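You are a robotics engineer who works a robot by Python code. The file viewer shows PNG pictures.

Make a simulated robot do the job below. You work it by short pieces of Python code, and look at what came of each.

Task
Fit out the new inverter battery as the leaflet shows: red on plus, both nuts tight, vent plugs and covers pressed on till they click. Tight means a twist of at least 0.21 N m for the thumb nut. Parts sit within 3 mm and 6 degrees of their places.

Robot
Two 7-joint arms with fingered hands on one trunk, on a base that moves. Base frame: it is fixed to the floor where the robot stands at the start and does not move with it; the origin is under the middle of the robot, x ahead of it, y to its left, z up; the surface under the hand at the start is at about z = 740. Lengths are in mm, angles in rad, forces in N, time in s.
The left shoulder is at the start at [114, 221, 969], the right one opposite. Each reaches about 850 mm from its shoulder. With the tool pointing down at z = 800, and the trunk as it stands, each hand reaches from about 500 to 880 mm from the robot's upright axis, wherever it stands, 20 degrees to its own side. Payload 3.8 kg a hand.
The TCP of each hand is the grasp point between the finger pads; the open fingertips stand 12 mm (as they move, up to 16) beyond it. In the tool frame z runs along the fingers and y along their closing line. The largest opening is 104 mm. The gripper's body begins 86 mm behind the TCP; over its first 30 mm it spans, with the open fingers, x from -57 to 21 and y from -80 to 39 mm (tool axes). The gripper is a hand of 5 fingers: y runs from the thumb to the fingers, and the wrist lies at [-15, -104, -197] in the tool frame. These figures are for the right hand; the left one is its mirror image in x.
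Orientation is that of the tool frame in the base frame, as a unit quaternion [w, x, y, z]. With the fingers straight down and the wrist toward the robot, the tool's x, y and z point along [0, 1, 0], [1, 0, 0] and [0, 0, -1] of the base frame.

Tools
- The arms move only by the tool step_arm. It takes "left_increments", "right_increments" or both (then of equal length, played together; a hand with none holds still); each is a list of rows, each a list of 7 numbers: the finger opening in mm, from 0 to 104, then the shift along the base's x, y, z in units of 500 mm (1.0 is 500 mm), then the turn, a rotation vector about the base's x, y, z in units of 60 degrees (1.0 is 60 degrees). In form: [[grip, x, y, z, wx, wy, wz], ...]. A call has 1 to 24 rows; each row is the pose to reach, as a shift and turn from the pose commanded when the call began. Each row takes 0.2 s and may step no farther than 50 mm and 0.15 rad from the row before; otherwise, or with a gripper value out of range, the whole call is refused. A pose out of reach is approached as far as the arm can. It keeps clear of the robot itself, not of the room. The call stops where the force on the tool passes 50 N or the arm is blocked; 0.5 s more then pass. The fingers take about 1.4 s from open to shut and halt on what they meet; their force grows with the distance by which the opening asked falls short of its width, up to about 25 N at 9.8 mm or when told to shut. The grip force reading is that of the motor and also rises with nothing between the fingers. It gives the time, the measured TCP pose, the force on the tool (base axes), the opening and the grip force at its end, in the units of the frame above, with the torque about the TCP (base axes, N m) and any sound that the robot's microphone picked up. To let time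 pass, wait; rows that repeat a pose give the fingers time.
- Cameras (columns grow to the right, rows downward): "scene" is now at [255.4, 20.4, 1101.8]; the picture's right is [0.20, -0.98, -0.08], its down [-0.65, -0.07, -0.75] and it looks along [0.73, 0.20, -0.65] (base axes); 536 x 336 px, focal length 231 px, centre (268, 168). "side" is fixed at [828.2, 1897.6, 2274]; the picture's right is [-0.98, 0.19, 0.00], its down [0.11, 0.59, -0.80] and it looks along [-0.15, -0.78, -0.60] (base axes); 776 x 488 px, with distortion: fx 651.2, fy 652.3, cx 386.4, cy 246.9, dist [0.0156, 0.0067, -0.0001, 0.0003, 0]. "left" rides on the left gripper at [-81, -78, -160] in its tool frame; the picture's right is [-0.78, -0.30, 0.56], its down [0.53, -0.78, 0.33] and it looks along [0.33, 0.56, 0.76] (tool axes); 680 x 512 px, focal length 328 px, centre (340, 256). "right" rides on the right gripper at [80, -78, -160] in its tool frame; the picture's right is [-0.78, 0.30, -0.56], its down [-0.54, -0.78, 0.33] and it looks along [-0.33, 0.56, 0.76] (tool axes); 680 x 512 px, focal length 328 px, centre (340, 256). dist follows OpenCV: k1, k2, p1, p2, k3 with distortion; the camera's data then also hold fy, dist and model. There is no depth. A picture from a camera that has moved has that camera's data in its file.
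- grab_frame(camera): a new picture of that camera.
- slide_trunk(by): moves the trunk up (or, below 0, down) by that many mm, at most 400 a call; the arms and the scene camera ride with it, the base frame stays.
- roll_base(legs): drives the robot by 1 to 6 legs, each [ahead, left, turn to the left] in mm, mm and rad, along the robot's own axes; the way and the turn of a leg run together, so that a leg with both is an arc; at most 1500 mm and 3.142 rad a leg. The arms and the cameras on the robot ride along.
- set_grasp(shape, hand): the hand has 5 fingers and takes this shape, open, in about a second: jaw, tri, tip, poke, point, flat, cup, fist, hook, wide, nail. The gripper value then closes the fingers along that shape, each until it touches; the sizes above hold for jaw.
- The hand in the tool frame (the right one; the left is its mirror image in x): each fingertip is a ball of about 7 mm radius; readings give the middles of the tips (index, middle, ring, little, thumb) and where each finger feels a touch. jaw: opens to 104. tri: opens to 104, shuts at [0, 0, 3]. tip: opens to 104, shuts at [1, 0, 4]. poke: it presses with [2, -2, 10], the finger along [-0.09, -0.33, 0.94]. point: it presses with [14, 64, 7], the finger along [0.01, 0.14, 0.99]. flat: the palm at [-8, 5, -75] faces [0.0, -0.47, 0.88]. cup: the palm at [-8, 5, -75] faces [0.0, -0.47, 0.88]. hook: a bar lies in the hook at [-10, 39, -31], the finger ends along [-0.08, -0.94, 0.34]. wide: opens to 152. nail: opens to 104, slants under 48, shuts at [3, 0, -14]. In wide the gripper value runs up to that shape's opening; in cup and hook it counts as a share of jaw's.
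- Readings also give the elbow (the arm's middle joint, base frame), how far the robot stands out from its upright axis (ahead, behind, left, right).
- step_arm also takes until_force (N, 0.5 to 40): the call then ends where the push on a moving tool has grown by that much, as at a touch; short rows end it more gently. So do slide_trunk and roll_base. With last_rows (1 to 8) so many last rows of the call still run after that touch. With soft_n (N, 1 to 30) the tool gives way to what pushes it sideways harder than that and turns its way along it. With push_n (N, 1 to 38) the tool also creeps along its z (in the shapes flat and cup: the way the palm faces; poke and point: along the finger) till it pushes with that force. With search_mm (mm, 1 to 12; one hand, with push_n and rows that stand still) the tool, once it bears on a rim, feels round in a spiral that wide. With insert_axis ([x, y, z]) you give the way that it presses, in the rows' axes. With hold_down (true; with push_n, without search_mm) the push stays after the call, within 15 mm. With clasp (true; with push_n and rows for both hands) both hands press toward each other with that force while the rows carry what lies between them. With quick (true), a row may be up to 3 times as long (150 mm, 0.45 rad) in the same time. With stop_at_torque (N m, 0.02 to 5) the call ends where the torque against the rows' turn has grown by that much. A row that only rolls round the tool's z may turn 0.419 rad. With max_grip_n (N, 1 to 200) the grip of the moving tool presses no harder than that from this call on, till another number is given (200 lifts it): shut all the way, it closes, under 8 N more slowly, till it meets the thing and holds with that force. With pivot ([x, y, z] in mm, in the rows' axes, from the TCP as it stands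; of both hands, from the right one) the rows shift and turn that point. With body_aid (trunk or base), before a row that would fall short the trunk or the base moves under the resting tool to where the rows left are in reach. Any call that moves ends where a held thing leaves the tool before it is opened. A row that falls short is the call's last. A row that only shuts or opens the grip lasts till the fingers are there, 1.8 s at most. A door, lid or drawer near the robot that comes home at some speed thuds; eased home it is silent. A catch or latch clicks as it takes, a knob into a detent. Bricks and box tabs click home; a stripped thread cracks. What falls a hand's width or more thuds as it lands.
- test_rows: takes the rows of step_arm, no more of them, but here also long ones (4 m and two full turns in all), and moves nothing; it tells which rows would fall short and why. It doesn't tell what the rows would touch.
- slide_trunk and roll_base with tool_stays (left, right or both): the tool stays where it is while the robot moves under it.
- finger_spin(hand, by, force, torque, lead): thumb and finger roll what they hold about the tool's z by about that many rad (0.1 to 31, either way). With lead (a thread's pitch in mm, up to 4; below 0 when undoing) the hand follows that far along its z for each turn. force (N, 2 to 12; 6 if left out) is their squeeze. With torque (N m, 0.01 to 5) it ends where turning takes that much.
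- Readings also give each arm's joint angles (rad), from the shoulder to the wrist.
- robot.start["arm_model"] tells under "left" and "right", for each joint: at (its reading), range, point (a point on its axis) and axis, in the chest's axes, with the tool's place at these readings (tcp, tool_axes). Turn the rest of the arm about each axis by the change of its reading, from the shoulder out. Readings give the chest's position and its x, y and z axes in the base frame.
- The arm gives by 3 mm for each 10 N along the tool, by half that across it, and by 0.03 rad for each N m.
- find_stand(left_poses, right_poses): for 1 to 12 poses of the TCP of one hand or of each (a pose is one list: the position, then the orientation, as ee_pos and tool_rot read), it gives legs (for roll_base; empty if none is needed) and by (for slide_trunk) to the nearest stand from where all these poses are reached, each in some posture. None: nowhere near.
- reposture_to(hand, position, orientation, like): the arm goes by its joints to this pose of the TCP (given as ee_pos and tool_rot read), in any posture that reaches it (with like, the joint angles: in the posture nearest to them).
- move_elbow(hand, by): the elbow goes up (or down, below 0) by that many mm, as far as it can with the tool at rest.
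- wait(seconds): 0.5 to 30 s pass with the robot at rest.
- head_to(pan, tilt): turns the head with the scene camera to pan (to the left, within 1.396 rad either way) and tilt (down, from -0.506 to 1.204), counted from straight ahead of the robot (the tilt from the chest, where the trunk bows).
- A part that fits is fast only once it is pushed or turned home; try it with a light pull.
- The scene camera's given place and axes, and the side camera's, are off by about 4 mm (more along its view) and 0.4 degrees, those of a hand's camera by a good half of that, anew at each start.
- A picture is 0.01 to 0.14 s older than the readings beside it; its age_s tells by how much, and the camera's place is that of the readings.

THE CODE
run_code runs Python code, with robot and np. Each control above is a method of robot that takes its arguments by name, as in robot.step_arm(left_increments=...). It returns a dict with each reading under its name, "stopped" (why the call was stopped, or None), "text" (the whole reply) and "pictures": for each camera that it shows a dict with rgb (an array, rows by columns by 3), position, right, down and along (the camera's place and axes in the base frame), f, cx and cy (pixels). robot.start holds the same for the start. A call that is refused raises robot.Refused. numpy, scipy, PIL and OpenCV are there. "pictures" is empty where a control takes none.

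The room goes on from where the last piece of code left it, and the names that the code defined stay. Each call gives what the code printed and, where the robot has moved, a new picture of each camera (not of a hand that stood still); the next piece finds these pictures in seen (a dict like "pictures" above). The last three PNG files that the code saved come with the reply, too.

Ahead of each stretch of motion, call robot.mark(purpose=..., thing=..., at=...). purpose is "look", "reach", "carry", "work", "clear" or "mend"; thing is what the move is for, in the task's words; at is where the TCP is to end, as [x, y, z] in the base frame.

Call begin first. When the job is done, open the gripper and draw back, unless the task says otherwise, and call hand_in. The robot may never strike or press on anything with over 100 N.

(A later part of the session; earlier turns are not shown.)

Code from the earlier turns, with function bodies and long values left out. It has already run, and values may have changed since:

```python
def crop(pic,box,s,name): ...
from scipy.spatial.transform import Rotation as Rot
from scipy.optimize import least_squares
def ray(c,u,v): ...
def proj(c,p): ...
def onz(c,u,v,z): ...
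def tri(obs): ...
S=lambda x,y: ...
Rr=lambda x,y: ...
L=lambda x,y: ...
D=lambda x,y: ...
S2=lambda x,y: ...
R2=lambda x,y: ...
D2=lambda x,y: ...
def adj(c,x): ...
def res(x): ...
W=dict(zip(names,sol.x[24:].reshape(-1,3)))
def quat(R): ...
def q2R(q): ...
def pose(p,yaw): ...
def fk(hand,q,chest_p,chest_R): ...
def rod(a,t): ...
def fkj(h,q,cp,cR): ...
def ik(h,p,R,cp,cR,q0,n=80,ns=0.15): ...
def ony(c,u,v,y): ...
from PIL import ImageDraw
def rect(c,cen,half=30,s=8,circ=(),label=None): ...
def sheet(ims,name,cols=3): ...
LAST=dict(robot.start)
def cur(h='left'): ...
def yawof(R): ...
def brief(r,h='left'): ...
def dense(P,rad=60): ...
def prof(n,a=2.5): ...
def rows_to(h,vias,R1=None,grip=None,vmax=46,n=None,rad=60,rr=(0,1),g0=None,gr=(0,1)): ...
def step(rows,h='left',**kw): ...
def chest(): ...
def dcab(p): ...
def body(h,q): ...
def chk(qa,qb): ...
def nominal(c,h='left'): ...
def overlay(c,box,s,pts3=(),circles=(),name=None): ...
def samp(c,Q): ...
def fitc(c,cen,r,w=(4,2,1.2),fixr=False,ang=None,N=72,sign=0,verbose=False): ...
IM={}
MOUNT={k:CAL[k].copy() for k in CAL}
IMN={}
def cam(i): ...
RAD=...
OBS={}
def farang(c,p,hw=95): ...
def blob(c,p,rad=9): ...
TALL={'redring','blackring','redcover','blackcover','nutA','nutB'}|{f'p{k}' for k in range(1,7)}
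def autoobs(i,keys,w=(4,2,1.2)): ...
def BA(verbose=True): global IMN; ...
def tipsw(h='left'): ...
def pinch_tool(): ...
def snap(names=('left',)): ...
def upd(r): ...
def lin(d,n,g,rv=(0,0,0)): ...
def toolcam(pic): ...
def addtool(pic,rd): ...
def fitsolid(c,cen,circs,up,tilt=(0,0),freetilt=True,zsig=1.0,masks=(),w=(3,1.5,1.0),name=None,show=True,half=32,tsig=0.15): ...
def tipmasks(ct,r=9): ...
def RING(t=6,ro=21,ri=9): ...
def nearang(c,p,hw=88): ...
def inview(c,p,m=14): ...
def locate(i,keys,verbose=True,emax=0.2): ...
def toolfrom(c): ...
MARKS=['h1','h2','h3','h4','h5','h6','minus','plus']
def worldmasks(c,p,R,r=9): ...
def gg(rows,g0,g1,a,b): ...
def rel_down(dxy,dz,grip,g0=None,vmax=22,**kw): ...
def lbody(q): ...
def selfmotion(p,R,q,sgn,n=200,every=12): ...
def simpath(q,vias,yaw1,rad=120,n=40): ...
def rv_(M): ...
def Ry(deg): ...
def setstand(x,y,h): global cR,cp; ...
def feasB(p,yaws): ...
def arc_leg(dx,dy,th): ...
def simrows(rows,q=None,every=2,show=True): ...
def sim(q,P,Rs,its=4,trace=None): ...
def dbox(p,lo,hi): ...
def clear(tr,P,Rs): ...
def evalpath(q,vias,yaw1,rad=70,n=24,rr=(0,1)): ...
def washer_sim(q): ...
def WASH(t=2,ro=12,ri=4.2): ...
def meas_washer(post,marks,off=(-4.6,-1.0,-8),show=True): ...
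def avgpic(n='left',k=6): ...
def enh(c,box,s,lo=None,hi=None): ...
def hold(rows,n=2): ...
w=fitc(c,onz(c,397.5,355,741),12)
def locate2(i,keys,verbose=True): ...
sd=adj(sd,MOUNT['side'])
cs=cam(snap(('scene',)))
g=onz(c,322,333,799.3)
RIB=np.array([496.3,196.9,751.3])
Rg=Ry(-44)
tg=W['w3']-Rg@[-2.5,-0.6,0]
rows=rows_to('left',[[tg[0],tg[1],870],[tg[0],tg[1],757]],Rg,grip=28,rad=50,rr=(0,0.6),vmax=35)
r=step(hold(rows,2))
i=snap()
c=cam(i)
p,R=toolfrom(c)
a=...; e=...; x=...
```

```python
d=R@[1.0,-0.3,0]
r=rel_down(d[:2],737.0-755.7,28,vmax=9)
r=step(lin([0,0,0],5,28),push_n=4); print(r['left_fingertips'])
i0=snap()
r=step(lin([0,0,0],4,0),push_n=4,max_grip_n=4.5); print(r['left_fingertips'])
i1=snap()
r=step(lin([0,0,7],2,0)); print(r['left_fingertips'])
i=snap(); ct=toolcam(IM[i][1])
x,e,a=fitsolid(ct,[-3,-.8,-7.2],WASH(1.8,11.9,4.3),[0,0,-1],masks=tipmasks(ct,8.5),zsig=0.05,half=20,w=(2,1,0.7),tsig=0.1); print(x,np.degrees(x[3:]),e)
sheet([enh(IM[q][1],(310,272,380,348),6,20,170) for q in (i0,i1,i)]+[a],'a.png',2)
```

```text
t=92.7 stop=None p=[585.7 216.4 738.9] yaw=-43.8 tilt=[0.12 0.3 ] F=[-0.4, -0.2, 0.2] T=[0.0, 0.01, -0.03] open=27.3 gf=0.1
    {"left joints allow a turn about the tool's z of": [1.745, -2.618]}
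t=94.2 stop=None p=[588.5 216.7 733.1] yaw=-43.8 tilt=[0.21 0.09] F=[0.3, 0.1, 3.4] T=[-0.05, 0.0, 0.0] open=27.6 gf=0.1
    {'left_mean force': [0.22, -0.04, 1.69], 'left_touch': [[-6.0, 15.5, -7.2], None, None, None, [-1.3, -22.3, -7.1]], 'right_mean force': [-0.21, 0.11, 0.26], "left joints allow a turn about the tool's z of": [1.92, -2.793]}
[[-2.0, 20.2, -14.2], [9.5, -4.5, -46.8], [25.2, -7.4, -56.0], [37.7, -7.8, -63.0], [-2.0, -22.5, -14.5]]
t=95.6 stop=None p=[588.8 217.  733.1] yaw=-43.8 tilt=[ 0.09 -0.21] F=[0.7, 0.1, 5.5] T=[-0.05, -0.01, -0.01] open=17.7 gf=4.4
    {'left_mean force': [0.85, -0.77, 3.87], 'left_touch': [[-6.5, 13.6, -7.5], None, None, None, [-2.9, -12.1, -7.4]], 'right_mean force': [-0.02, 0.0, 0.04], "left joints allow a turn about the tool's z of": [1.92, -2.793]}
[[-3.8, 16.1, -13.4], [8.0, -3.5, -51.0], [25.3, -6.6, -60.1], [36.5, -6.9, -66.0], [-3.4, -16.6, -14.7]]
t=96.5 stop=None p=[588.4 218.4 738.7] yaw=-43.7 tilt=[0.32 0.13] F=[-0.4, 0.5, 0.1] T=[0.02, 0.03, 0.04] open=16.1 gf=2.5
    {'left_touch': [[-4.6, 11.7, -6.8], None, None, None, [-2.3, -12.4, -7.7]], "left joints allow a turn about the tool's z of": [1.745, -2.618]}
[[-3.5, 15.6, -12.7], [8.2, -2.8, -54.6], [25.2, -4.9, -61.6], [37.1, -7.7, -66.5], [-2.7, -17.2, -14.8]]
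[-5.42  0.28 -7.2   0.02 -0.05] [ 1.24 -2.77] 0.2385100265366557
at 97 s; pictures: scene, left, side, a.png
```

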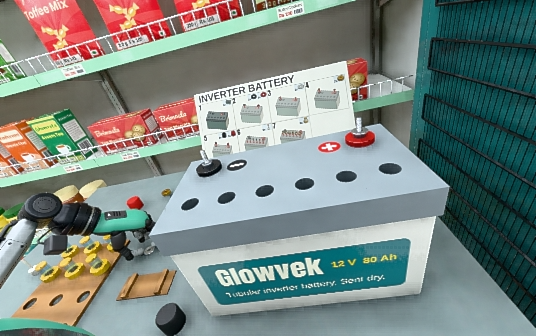

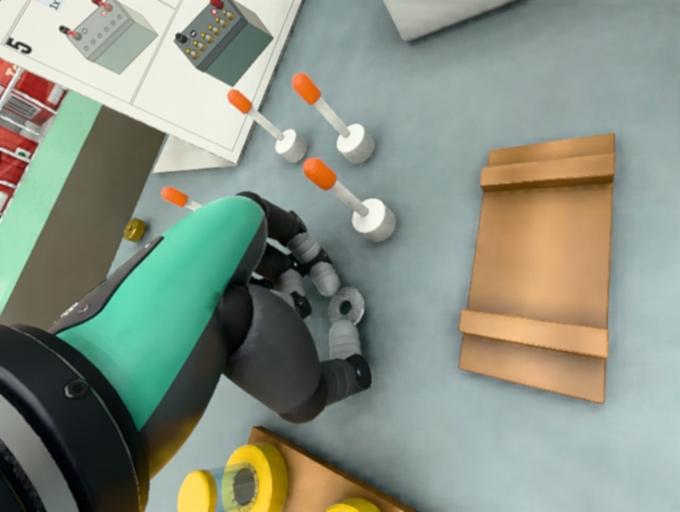

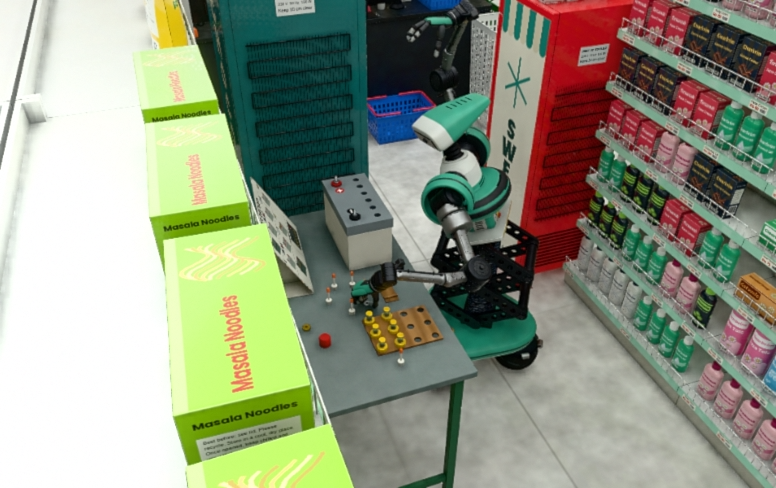

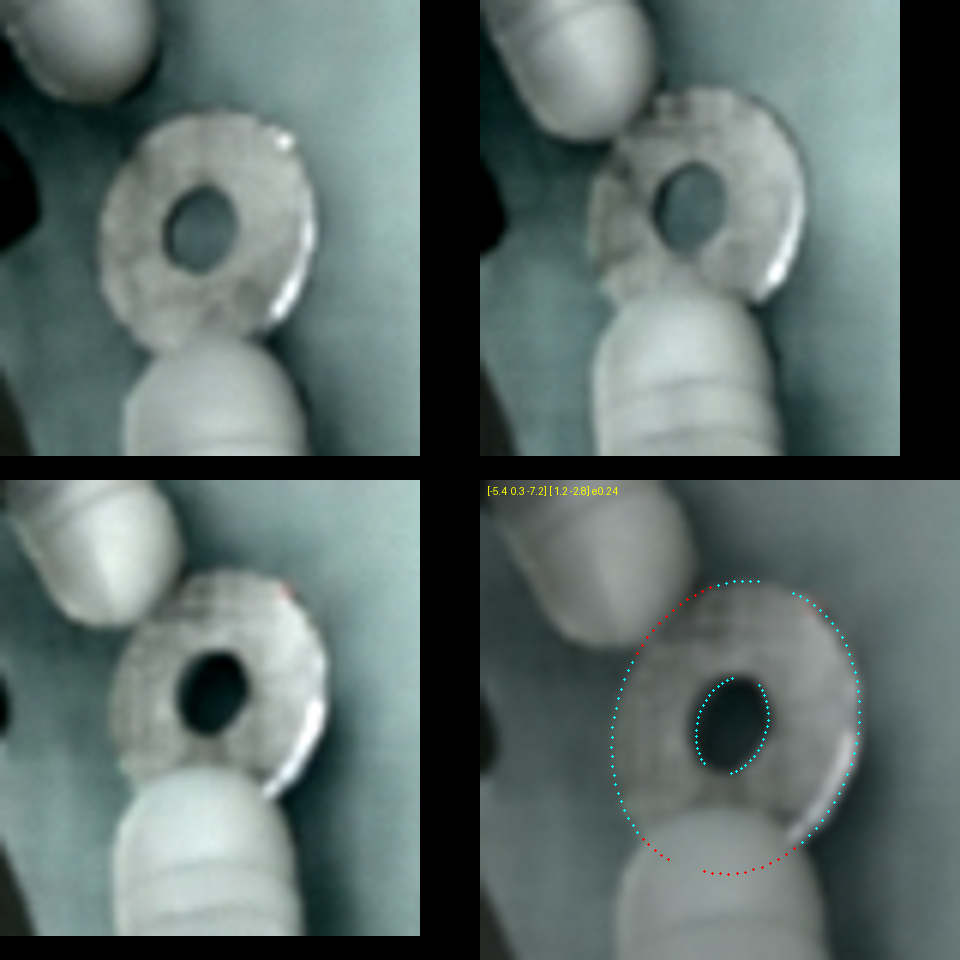

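```python
p,R=cur(); tg=RIB-R@[-5.3,0.3,0]
robot.mark(purpose='mend',thing='fallen washer',at=[float(tg[0]),float(tg[1]),746])
rows=rows_to('left',[[p[0]-8,p[1]+7,751],[568,229,751],[tg[0],tg[1],751]],None,grip=0,rad=15,vmax=30); print(len(rows))
r=step(rows)
if r['stopped'] is None:
    i=snap(); c=cam(i); p,R=toolfrom(c); ct=toolcam(IM[i][1])
    x,e,a=fitsolid(ct,[-5.4,.3,-7.2],WASH(1.8,11.9,4.3),[0,0,-1],masks=tipmasks(ct,8.5),zsig=0.05,half=20,w=(2,1,0.7),tsig=0.1); print(x,np.degrees(x[3:]),e,'world',p+R@x[:3])
    sheet([a,rect(c,RIB,35,7)],'a.png')
```

```text
6
t=98.2 stop=stopped in row 6 (left hand): the held thing left the tool; the commanded pose is now the measured one p=[515.8 208.1 749.8] yaw=-43.7 tilt=[ 0.3  -0.12] F=[-0.3, -0.2, 1.2] T=[0.03, -0.02, 0.01] open=6.9 gf=0.0
    {"left joints allow a turn about the tool's z of": [1.745, -1.222], 'stopped in row 6 (left hand)': 'the held thing left the tool; the commanded pose is now the measured one'}
at 98 s; pictures: scene, left, side
```

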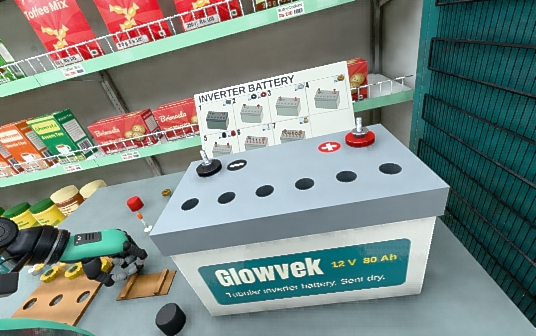

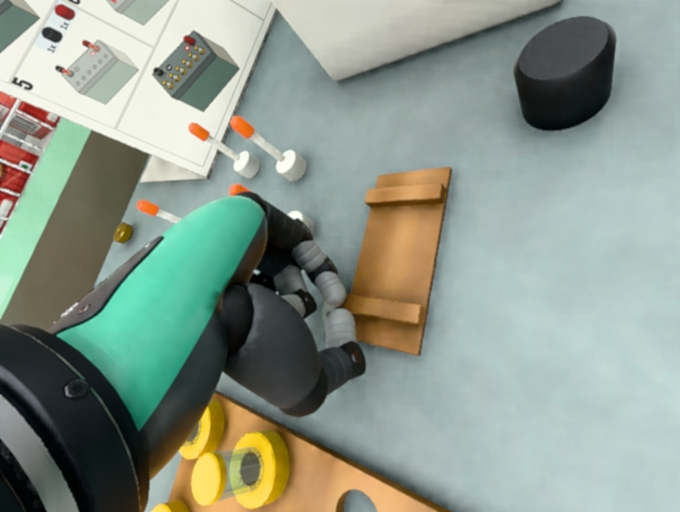

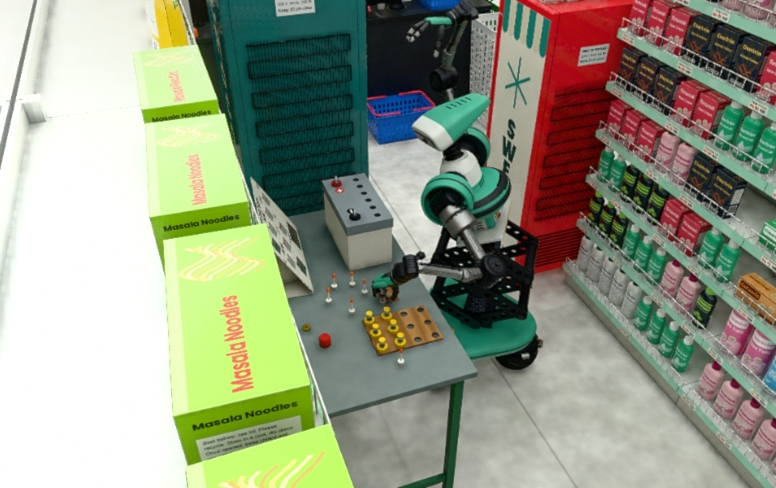

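```python
sd=avgpic('side',4); sc_=avgpic('scene',3); rt=avgpic('right',2); lf=avgpic('left',2)
crop(sd,(290,240,470,390),7,'a.png'); crop(sc_,(0,170,220,336),6,'b.png'); crop(rt,(0,260,240,512),5,'c.png')
```

```text
at 98 s; pictures: a.png, b.png, c.png
```

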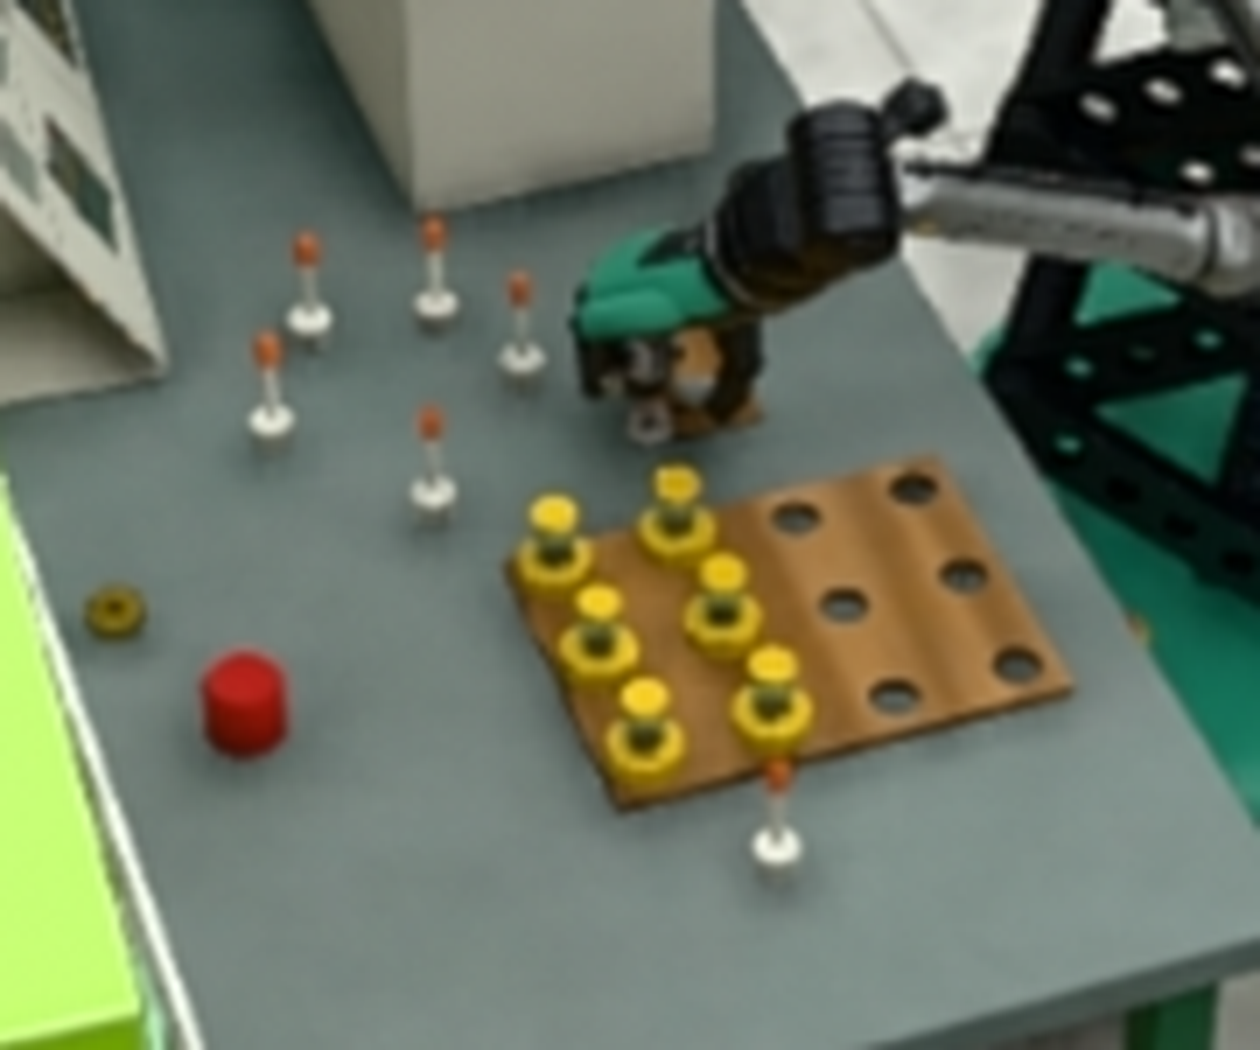

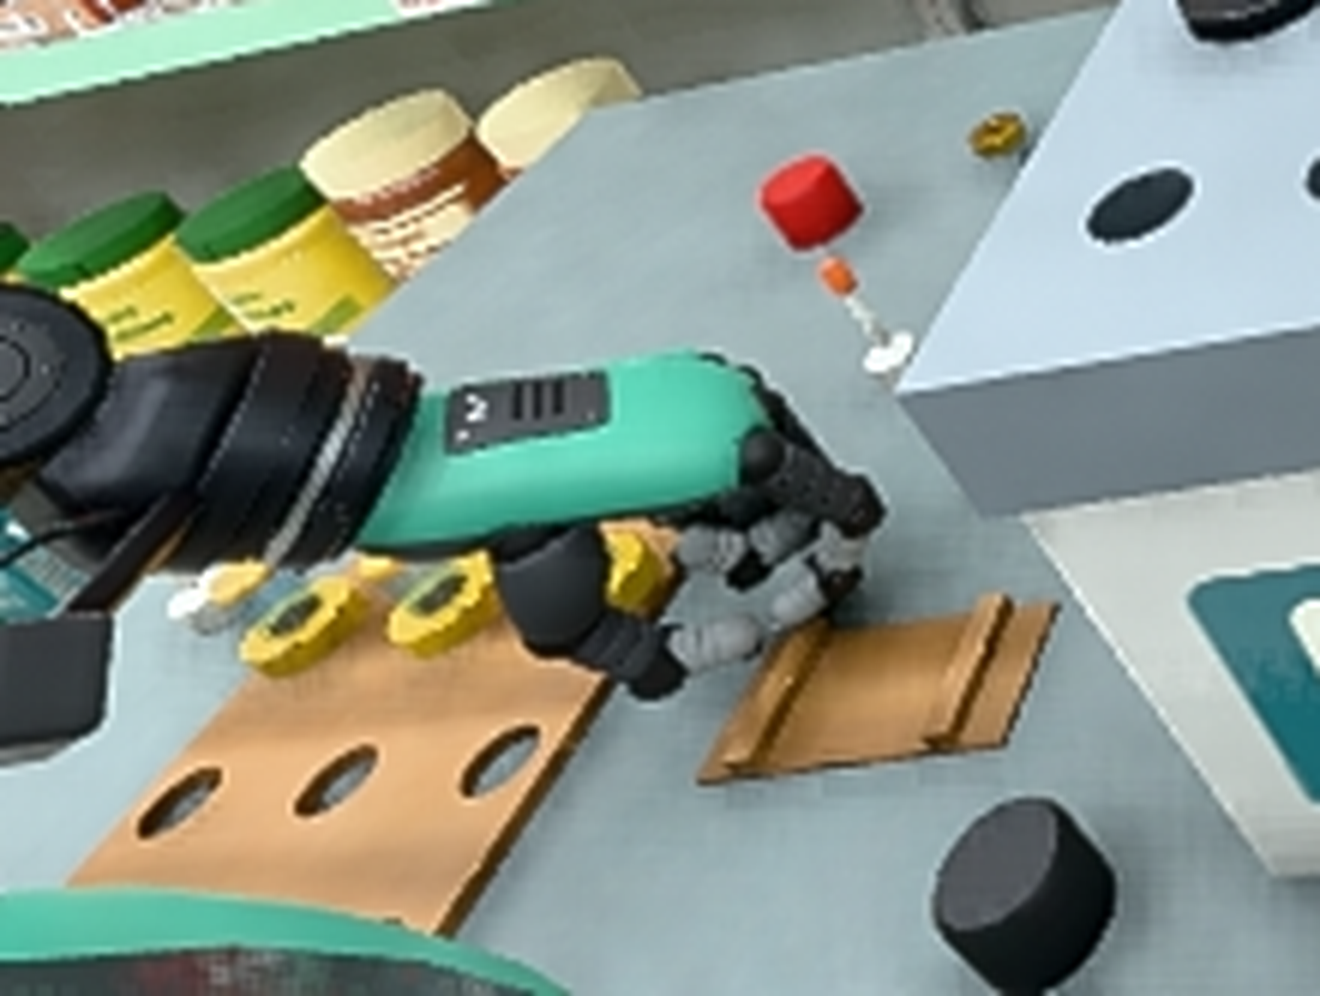

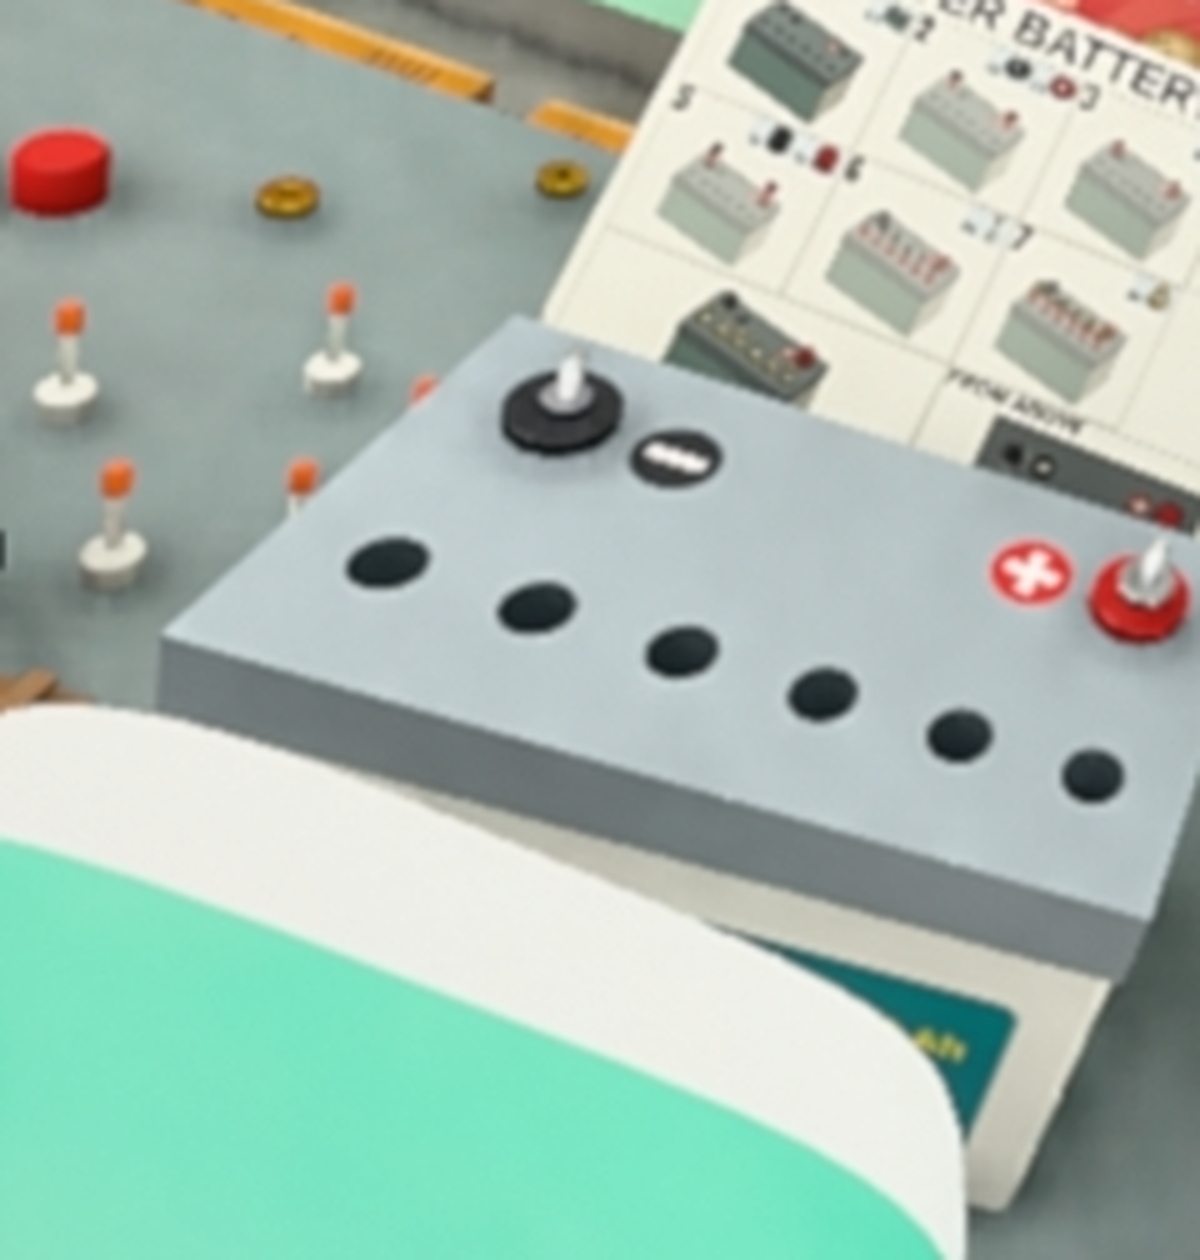

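```python
sdc=adj(sd,MOUNT['side']); g=onz(sdc,382.7,300.4,741); print(g,onz(sdc,382.7,300.4,748))
c=adj(lf,MOUNT['left']); print(proj(c,g))
a=overlay(c,(270,250,390,370),6,[],[(g,12)]); b=overlay(sdc,(365,282,405,318),18,[],[(g,12)])
sheet([a,b],'a.png'); print(LAST['left_fingertips'],LAST.get('left_touch'))
```

```text
[526.11 207.48 741.  ] [527.49 215.2  748.  ]
[337.94 313.02]
[[-4.6, 8.7, -13.2], [8.2, -4.6, -47.2], [25.1, -6.7, -55.7], [36.7, -7.9, -61.7], [-3.0, -10.9, -15.6]] [[-4.6, 11.7, -6.8], None, None, None, [-2.3, -12.4, -7.7]]
at 98 s; pictures: a.png
```

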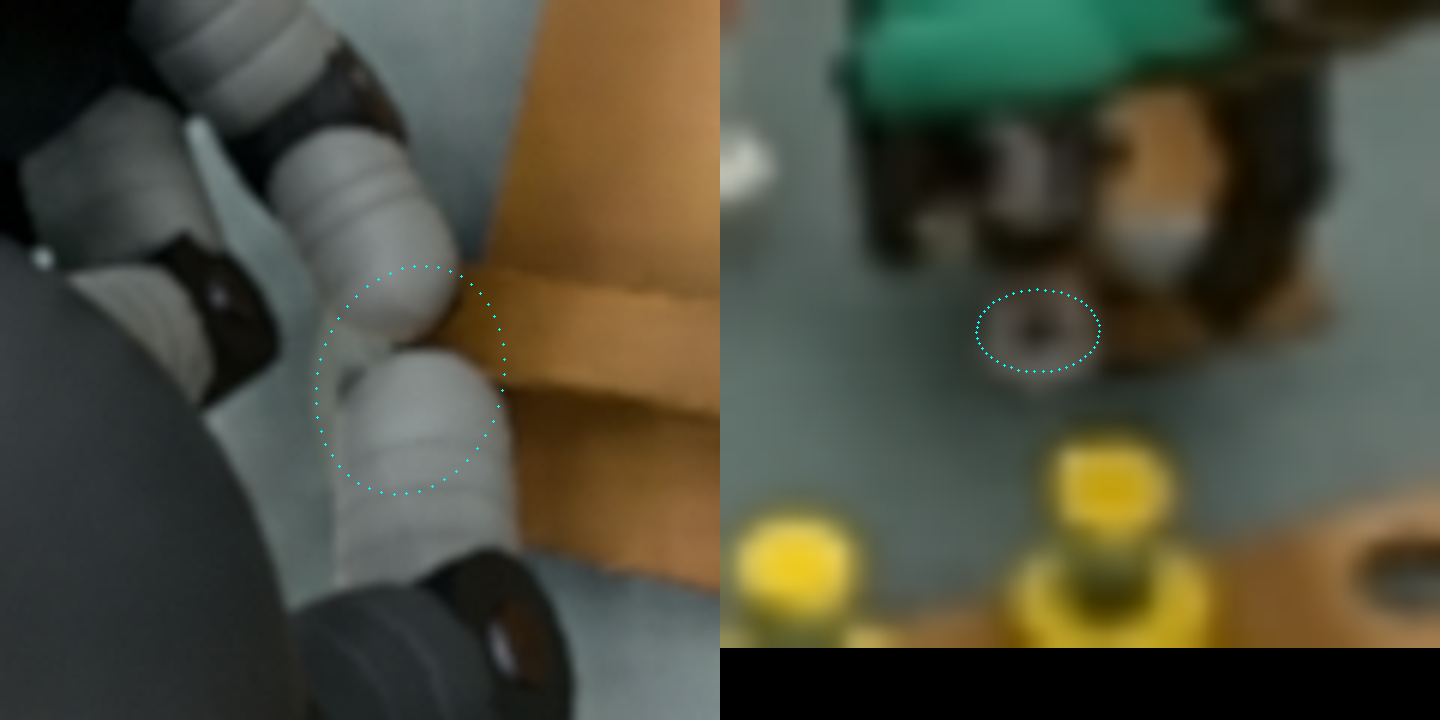

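```python
robot.mark(purpose='mend',thing='fallen washer',at=[523,212,790])
rows=lin([8,4,40],4,30); rows[0][0]=0
r=step(hold(rows,2))
i=snap(); IM[i]=('left',avgpic('left',3)); c=locate2(i,['f2','f3','f4','p1','p2','blackcover']); sd=adj(avgpic('side',4),MOUNT['side']); j=snap(('scene',)); cs=locate(j,MARKS)
u=proj(c,[526,211,745]).astype(int); v=proj(cs,[526,211,745]).astype(int); print(u,v)
sheet([overlay(c,(u[0]-40,u[1]-40,u[0]+40,u[1]+40),8),overlay(sd,(365,282,405,322),16),overlay(cs,(v[0]-20,v[1]-20,v[0]+20,v[1]+20),16)],'a.png',2)
```

```text
t=99.6 stop=None p=[521.9 211.4 791.9] yaw=-43.7 tilt=[ 0.35 -0.23] F=[0.9, -0.5, 1.0] T=[-0.03, -0.01, 0.0] open=30.8 gf=0.0
    {'left_mean force': [0.15, 0.13, -0.04], 'right_mean force': [0.18, 0.19, 0.13], "left joints allow a turn about the tool's z of": [1.571, -2.269]}
left35 ['f3', 'f4', 'p1', 'p2', 'blackcover'] rms 0.97 corr [-0.67  0.2  -0.59]
scene36 ['h2', 'h3', 'h4', 'h5', 'h6', 'plus'] rms px 0.07 corr [ 0.21  0.24 -0.19] [-0.02  0.02  0.01]
[377 326] [134 272]
at 100 s; pictures: scene, left, side, a.png
```

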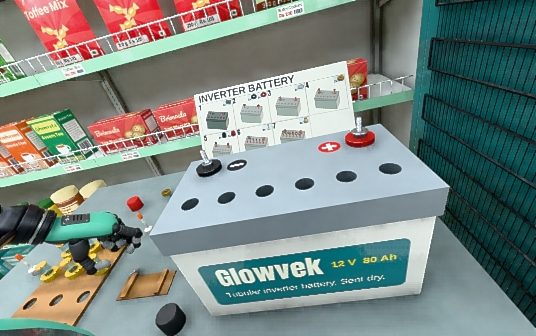

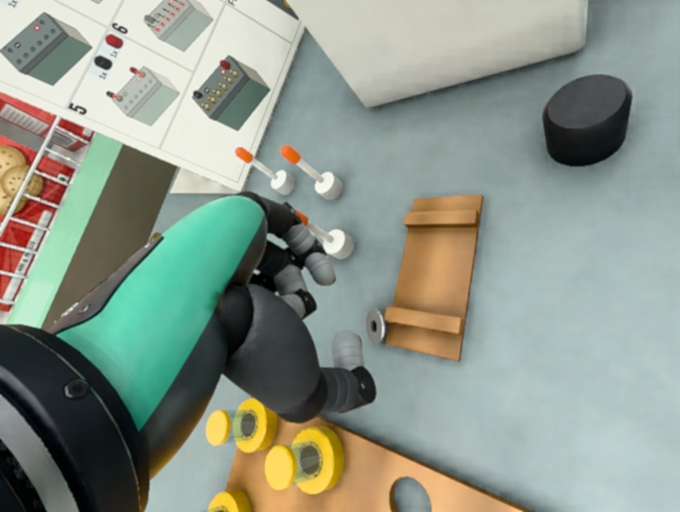

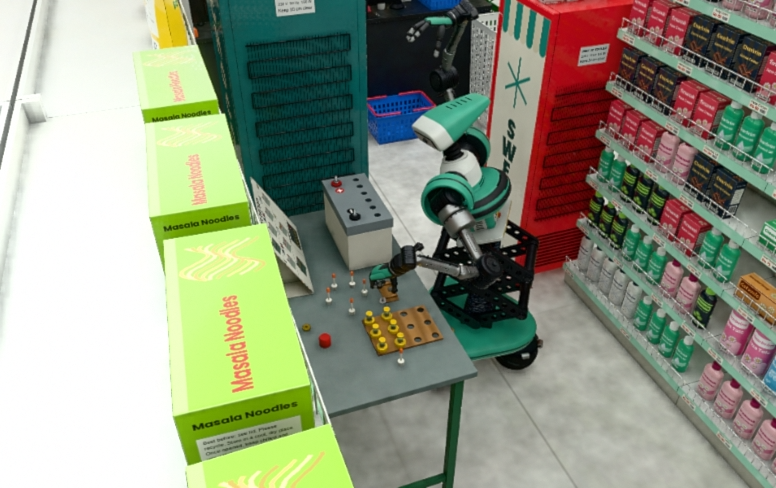

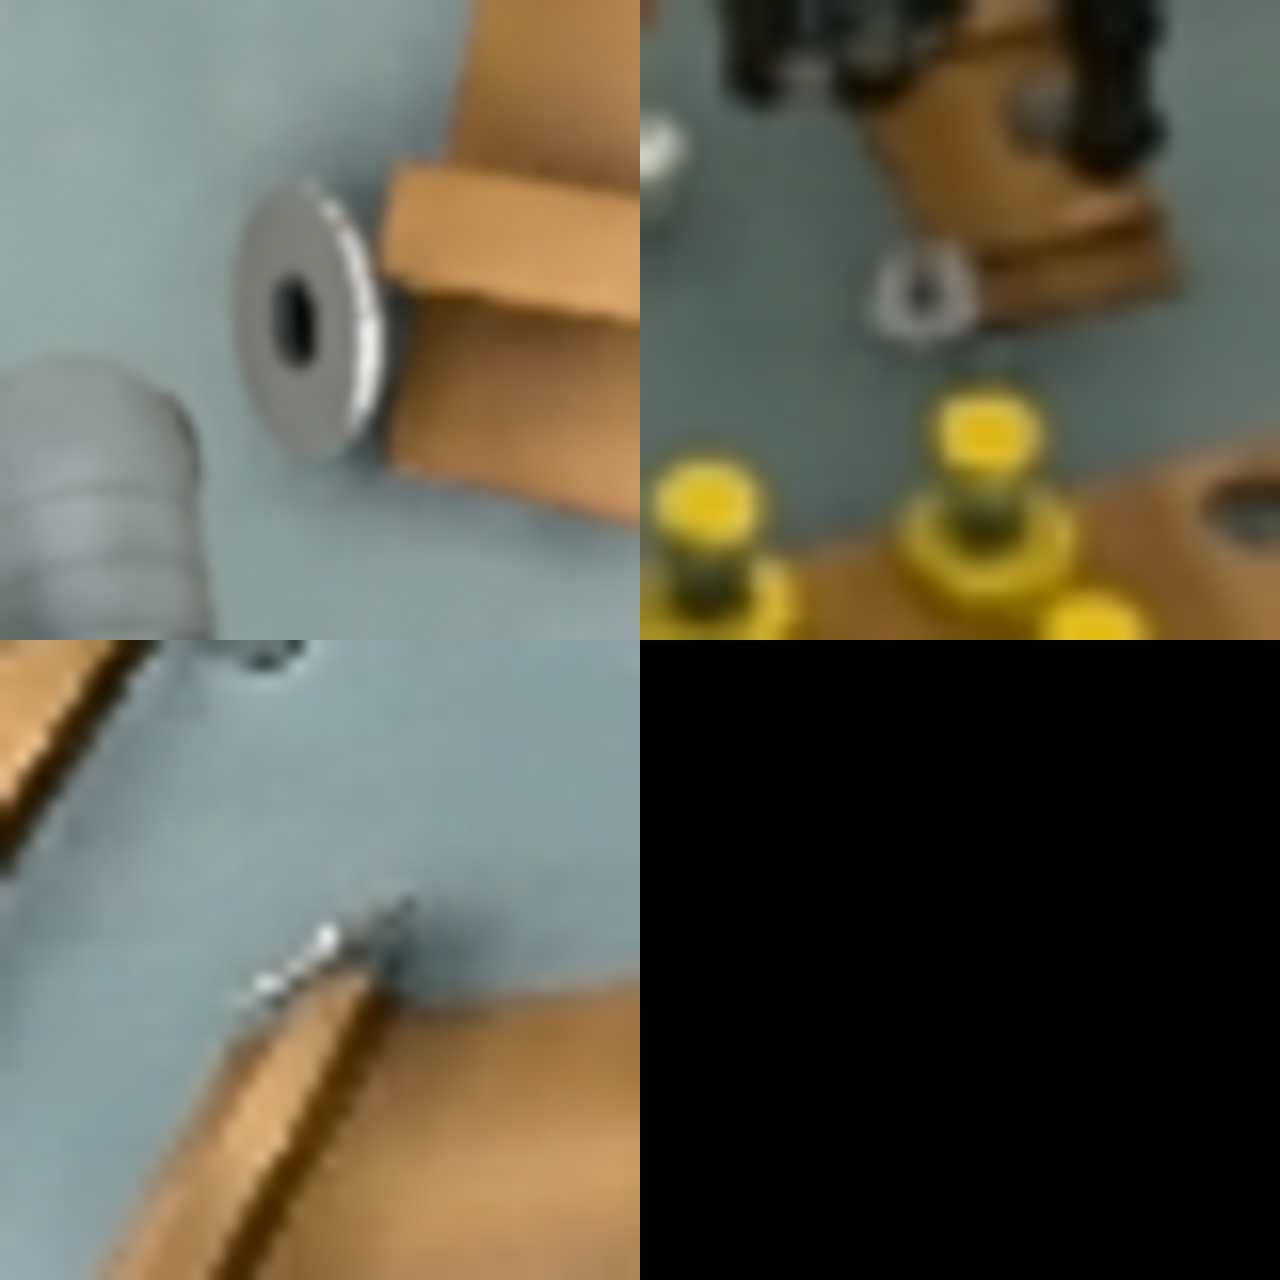

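```python
def rimpts(x,h,r,n=60):
    t=np.linspace(0,2*np.pi,n,endpoint=False); return x[:3]+np.stack([r*np.cos(t),r*np.sin(t),h+0*t],1)@Rot.from_rotvec([x[3],x[4],0]).as_matrix().T
best=None
for tl in ([-0.33,0.33],[-0.4,0.3],[-0.3,0.4]):
    g=onz(c,337+297/8,286+321/8,747.5)
    x,e,a=fitsolid(c,g,[(0,11.9,'far',85,0),(-1.8,11.9,'near',85,0)],[0,0,1],tilt=tl,zsig=1,tsig=0.5,half=20,w=(2,1.2,0.8,0.6))
    n=Rot.from_rotvec([x[3],x[4],0]).apply([0,0,1]); print(x,round(e,2),'tilt',np.degrees(np.arccos(n[2])).round(1),'az',np.degrees(np.arctan2(n[1],n[0])).round(1),'lowest',rimpts(x,-1.8,11.9)[:,2].min().round(2))
    if best is None or e<best[1]: best=(x,e,a)
x,e,a=best
def show3(cc,x,h=20,s=12):
    u=proj(cc,x[:3]).astype(int); return overlay(cc,(u[0]-h,u[1]-h,u[0]+h,u[1]+h),s,[],[]) , (u[0]-h,u[1]-h,s)
ims=[a]
for cc in (sd,cs):
    im,(u0,v0,s_)=show3(cc,x); d_=ImageDraw.Draw(im)
    for q in proj(cc,rimpts(x,0,11.9,40)): d_.ellipse([(q[0]-u0)*s_-1,(q[1]-v0)*s_-1,(q[0]-u0)*s_+1,(q[1]-v0)*s_+1],fill=(0,255,255))
    ims.append(im)
sheet(ims,'a.png'); rect(c,RIB,45,7,[]).save('b.png')
```

```text
[527.66 212.08 746.82  -0.39   0.49] 0.12 tilt 36.0 az 38.5 lowest 738.37
[527.66 212.07 746.81  -0.39   0.49] 0.13 tilt 36.0 az 38.4 lowest 738.37
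[527.66 212.07 746.81  -0.39   0.49] 0.13 tilt 36.0 az 38.5 lowest 738.37
at 100 s; pictures: a.png, b.png
```

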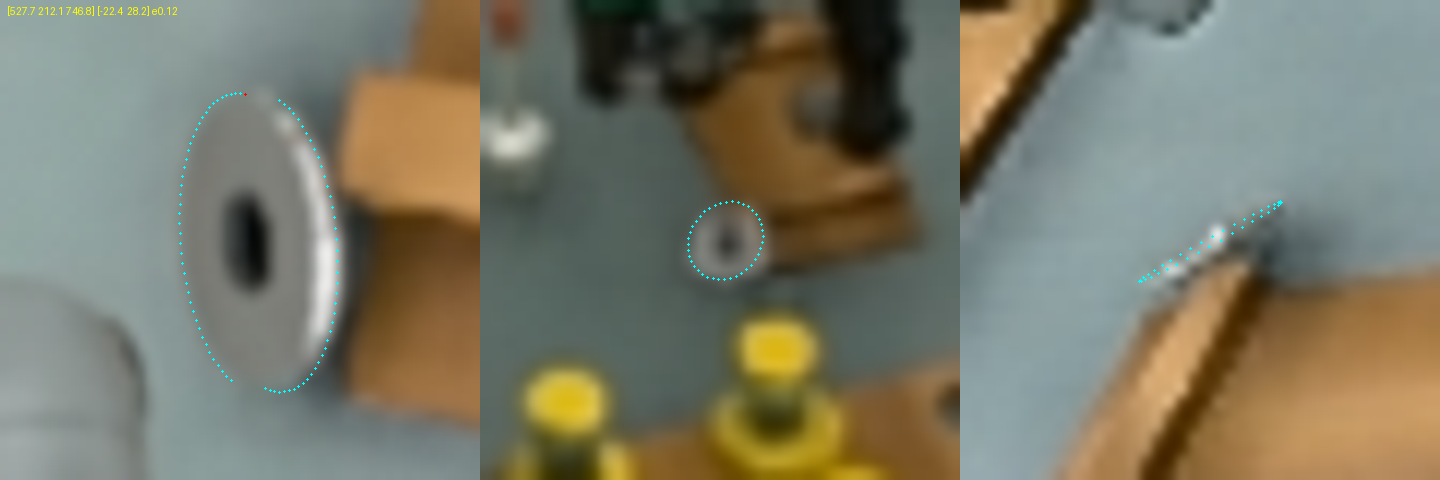

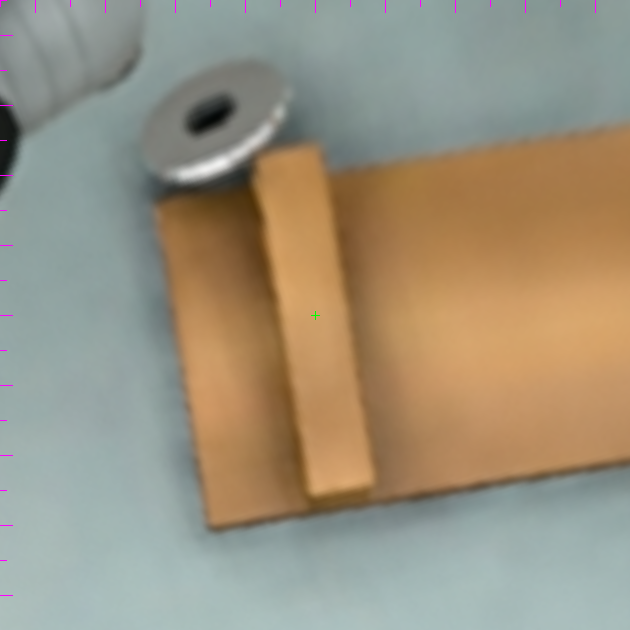

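```python
o,dv=ray(c,*proj(c,x[:3])); top=x[:3]+dv*((740.2-738.37)/dv[2]); nW=Rot.from_rotvec([x[3],x[4],0]).apply([0,0,1]); CW=top-0.9*nW; tiltW=x[3:].copy(); print(top,CW)
az=38.5; axr=np.array([-np.sin(np.radians(az)),np.cos(np.radians(az)),0])
Rg=Rot.from_rotvec(axr*np.radians(27)).as_matrix()@Ry(az-90); print(Rg)
WT=np.array([-2.3,-0.8,-12.4]); tg=CW-Rg@WT; print(tg)
robot.mark(purpose='mend',thing='fallen washer',at=list(map(float,tg)))
rows=rows_to('left',[tg-Rg[:,2]*42,tg-Rg[:,2]*20],Rg,grip=32,rad=10,rr=(0,0.7),vmax=12)
print(len(rows),simrows(rows,show=False),robot.test_rows(left_increments=rows)['text'][:400])
```

```text
[526.59 212.03 748.65] [526.18 211.7  747.92]
[[ 0.7   0.62 -0.36]
 [ 0.55 -0.78 -0.28]
 [-0.45  0.   -0.89]]
[523.87 208.84 735.83]
8 (array([-0.56,  0.87,  1.28,  1.56,  1.96, -1.79, -0.8 ]), np.float64(0.0912772224805047)) every row is in reach
left fingertips at the last pose, as now bent (base frame): [[549.0, 199.0, 766.0], [551.0, 235.0, 791.0], [564.0, 249.0, 792.0], [574.0, 258.0, 792.0], [521.0, 235.0, 767.0]]
at 100 s; pictures: scene, side
```

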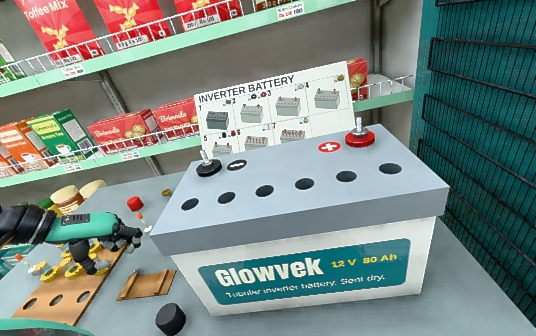

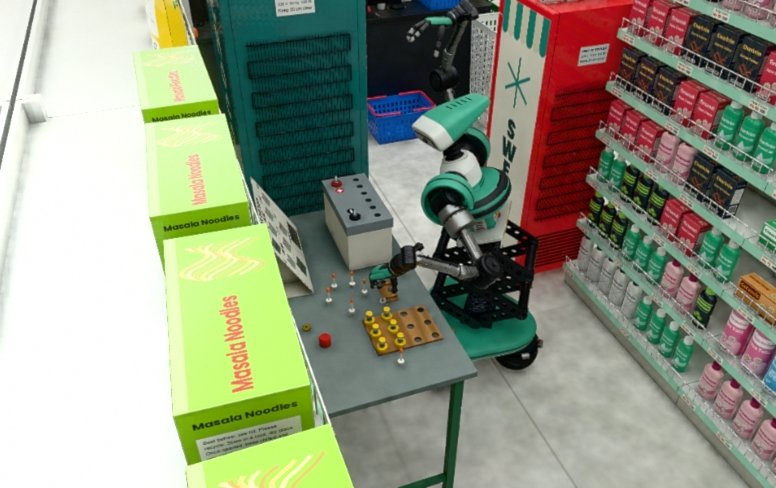

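```python
r=step(hold(rows,2)); print(r['left_elbow'],r['left_fingertips'])
def meas_lean():
    i=snap(); IM[i]=('left',avgpic('left',2)); c=locate2(i,['f2','f3','f4','f5','p1','p2','blackcover']); p,R=toolfrom(c)
    x,e,a=fitsolid(c,top,[(0,11.9,'far',85,0),(-1.8,11.9,'near',85,0),(0,4.3,'near',60,0),(-1.8,4.3,'far',60,0)],[0,0,1],tilt=tiltW,zsig=0.05,tsig=0.1,half=24,w=(2,1.2,0.8,0.6),masks=worldmasks(c,p,R,8.5))
    n=Rot.from_rotvec([x[3],x[4],0]).apply([0,0,1]); wt=R.T@(x[:3]-0.9*n-p); print('tcp',p,'top',x[:3],'e',round(e,2),'tilt',np.degrees(np.arccos(n[2])).round(1),'mid in tool',wt); a.save('a.png'); return wt,p,R
wt,p,R=meas_lean()
```

```text
t=101.7 stop=None p=[531.2 215.  752.9] yaw=-51.5 tilt=[-16.94  21.16] F=[0.3, -0.4, 0.5] T=[0.0, 0.04, -0.01] open=32.5 gf=0.1
    {'left_mean force': [-0.09, 0.11, -0.2], 'right_mean force': [0.36, 0.46, 0.18], "left joints allow a turn about the tool's z of": [0.873, -2.443]}
[239.9, 260.6, 867.0] [[-2.3, 22.8, -13.8], [8.2, -4.6, -47.2], [25.1, -6.7, -55.7], [36.7, -7.9, -61.7], [-2.1, -24.0, -15.1]]
left37 ['f2', 'f3', 'f4', 'f5', 'p1', 'blackcover'] rms 3.16 corr [-0.31  0.4  -0.1 ]
tcp [531.08 214.83 751.94] top [527.04 212.36 748.65] e 0.25 tilt 30.4 mid in tool [-2.72 -0.59  5.98]
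at 102 s; pictures: scene, left, side, a.png
```

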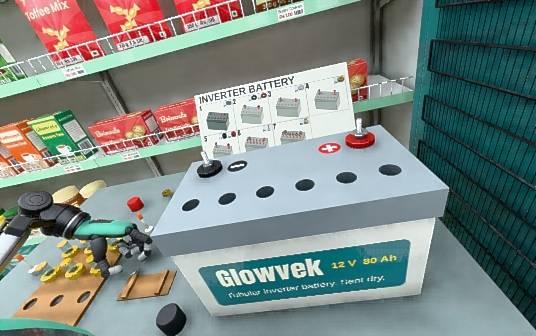

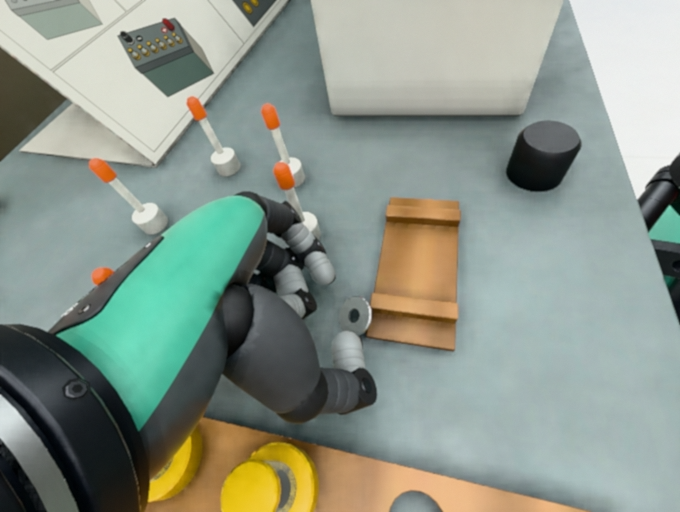

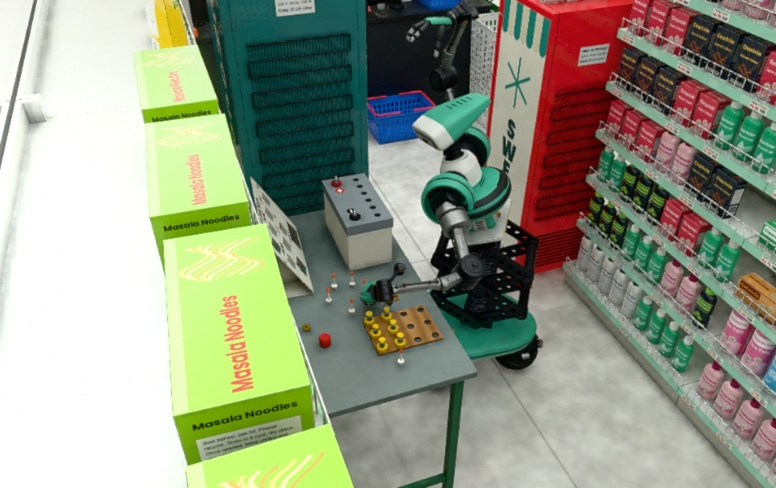

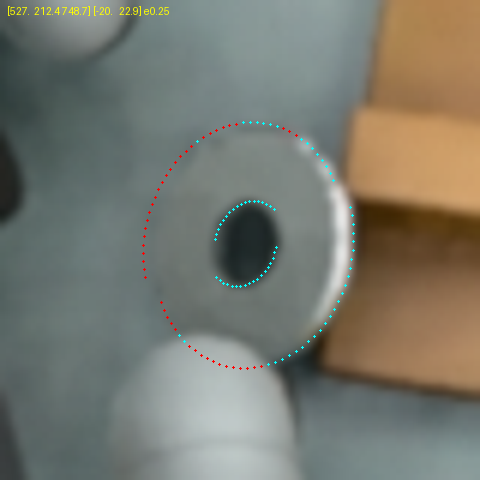

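```python
d=R@np.array([-0.4,0.2,18.4])
r=step(hold(lin(d,4,32),2),until_force=2.5)
wt,p,R=meas_lean(); print(r['left_fingertips'])
```

```text
t=103.1 stop=None p=[525.2 207.8 735.8] yaw=-51.5 tilt=[-16.9   21.06] F=[-0.2, -0.2, 0.7] T=[-0.04, 0.02, 0.02] open=32.5 gf=0.1
    {'left_mean force': [0.19, -0.09, 0.32], 'right_mean force': [0.0, 0.14, -0.42], "left joints allow a turn about the tool's z of": [1.047, -2.443]}
left38 ['f2', 'f3', 'f4', 'f5', 'p1', 'blackcover'] rms 4.58 corr [ 0.73  0.96 -2.51]
tcp [524.41 210.75 737.24] top [526.01 214.18 748.65] e 0.17 tilt 33.7 mid in tool [ -2.28  -1.75 -10.8 ]
[[-2.3, 22.8, -13.8], [8.2, -4.6, -47.2], [25.1, -6.7, -55.7], [36.7, -7.9, -61.7], [-2.1, -24.0, -15.1]]
at 103 s; pictures: scene, left, side, a.png
```

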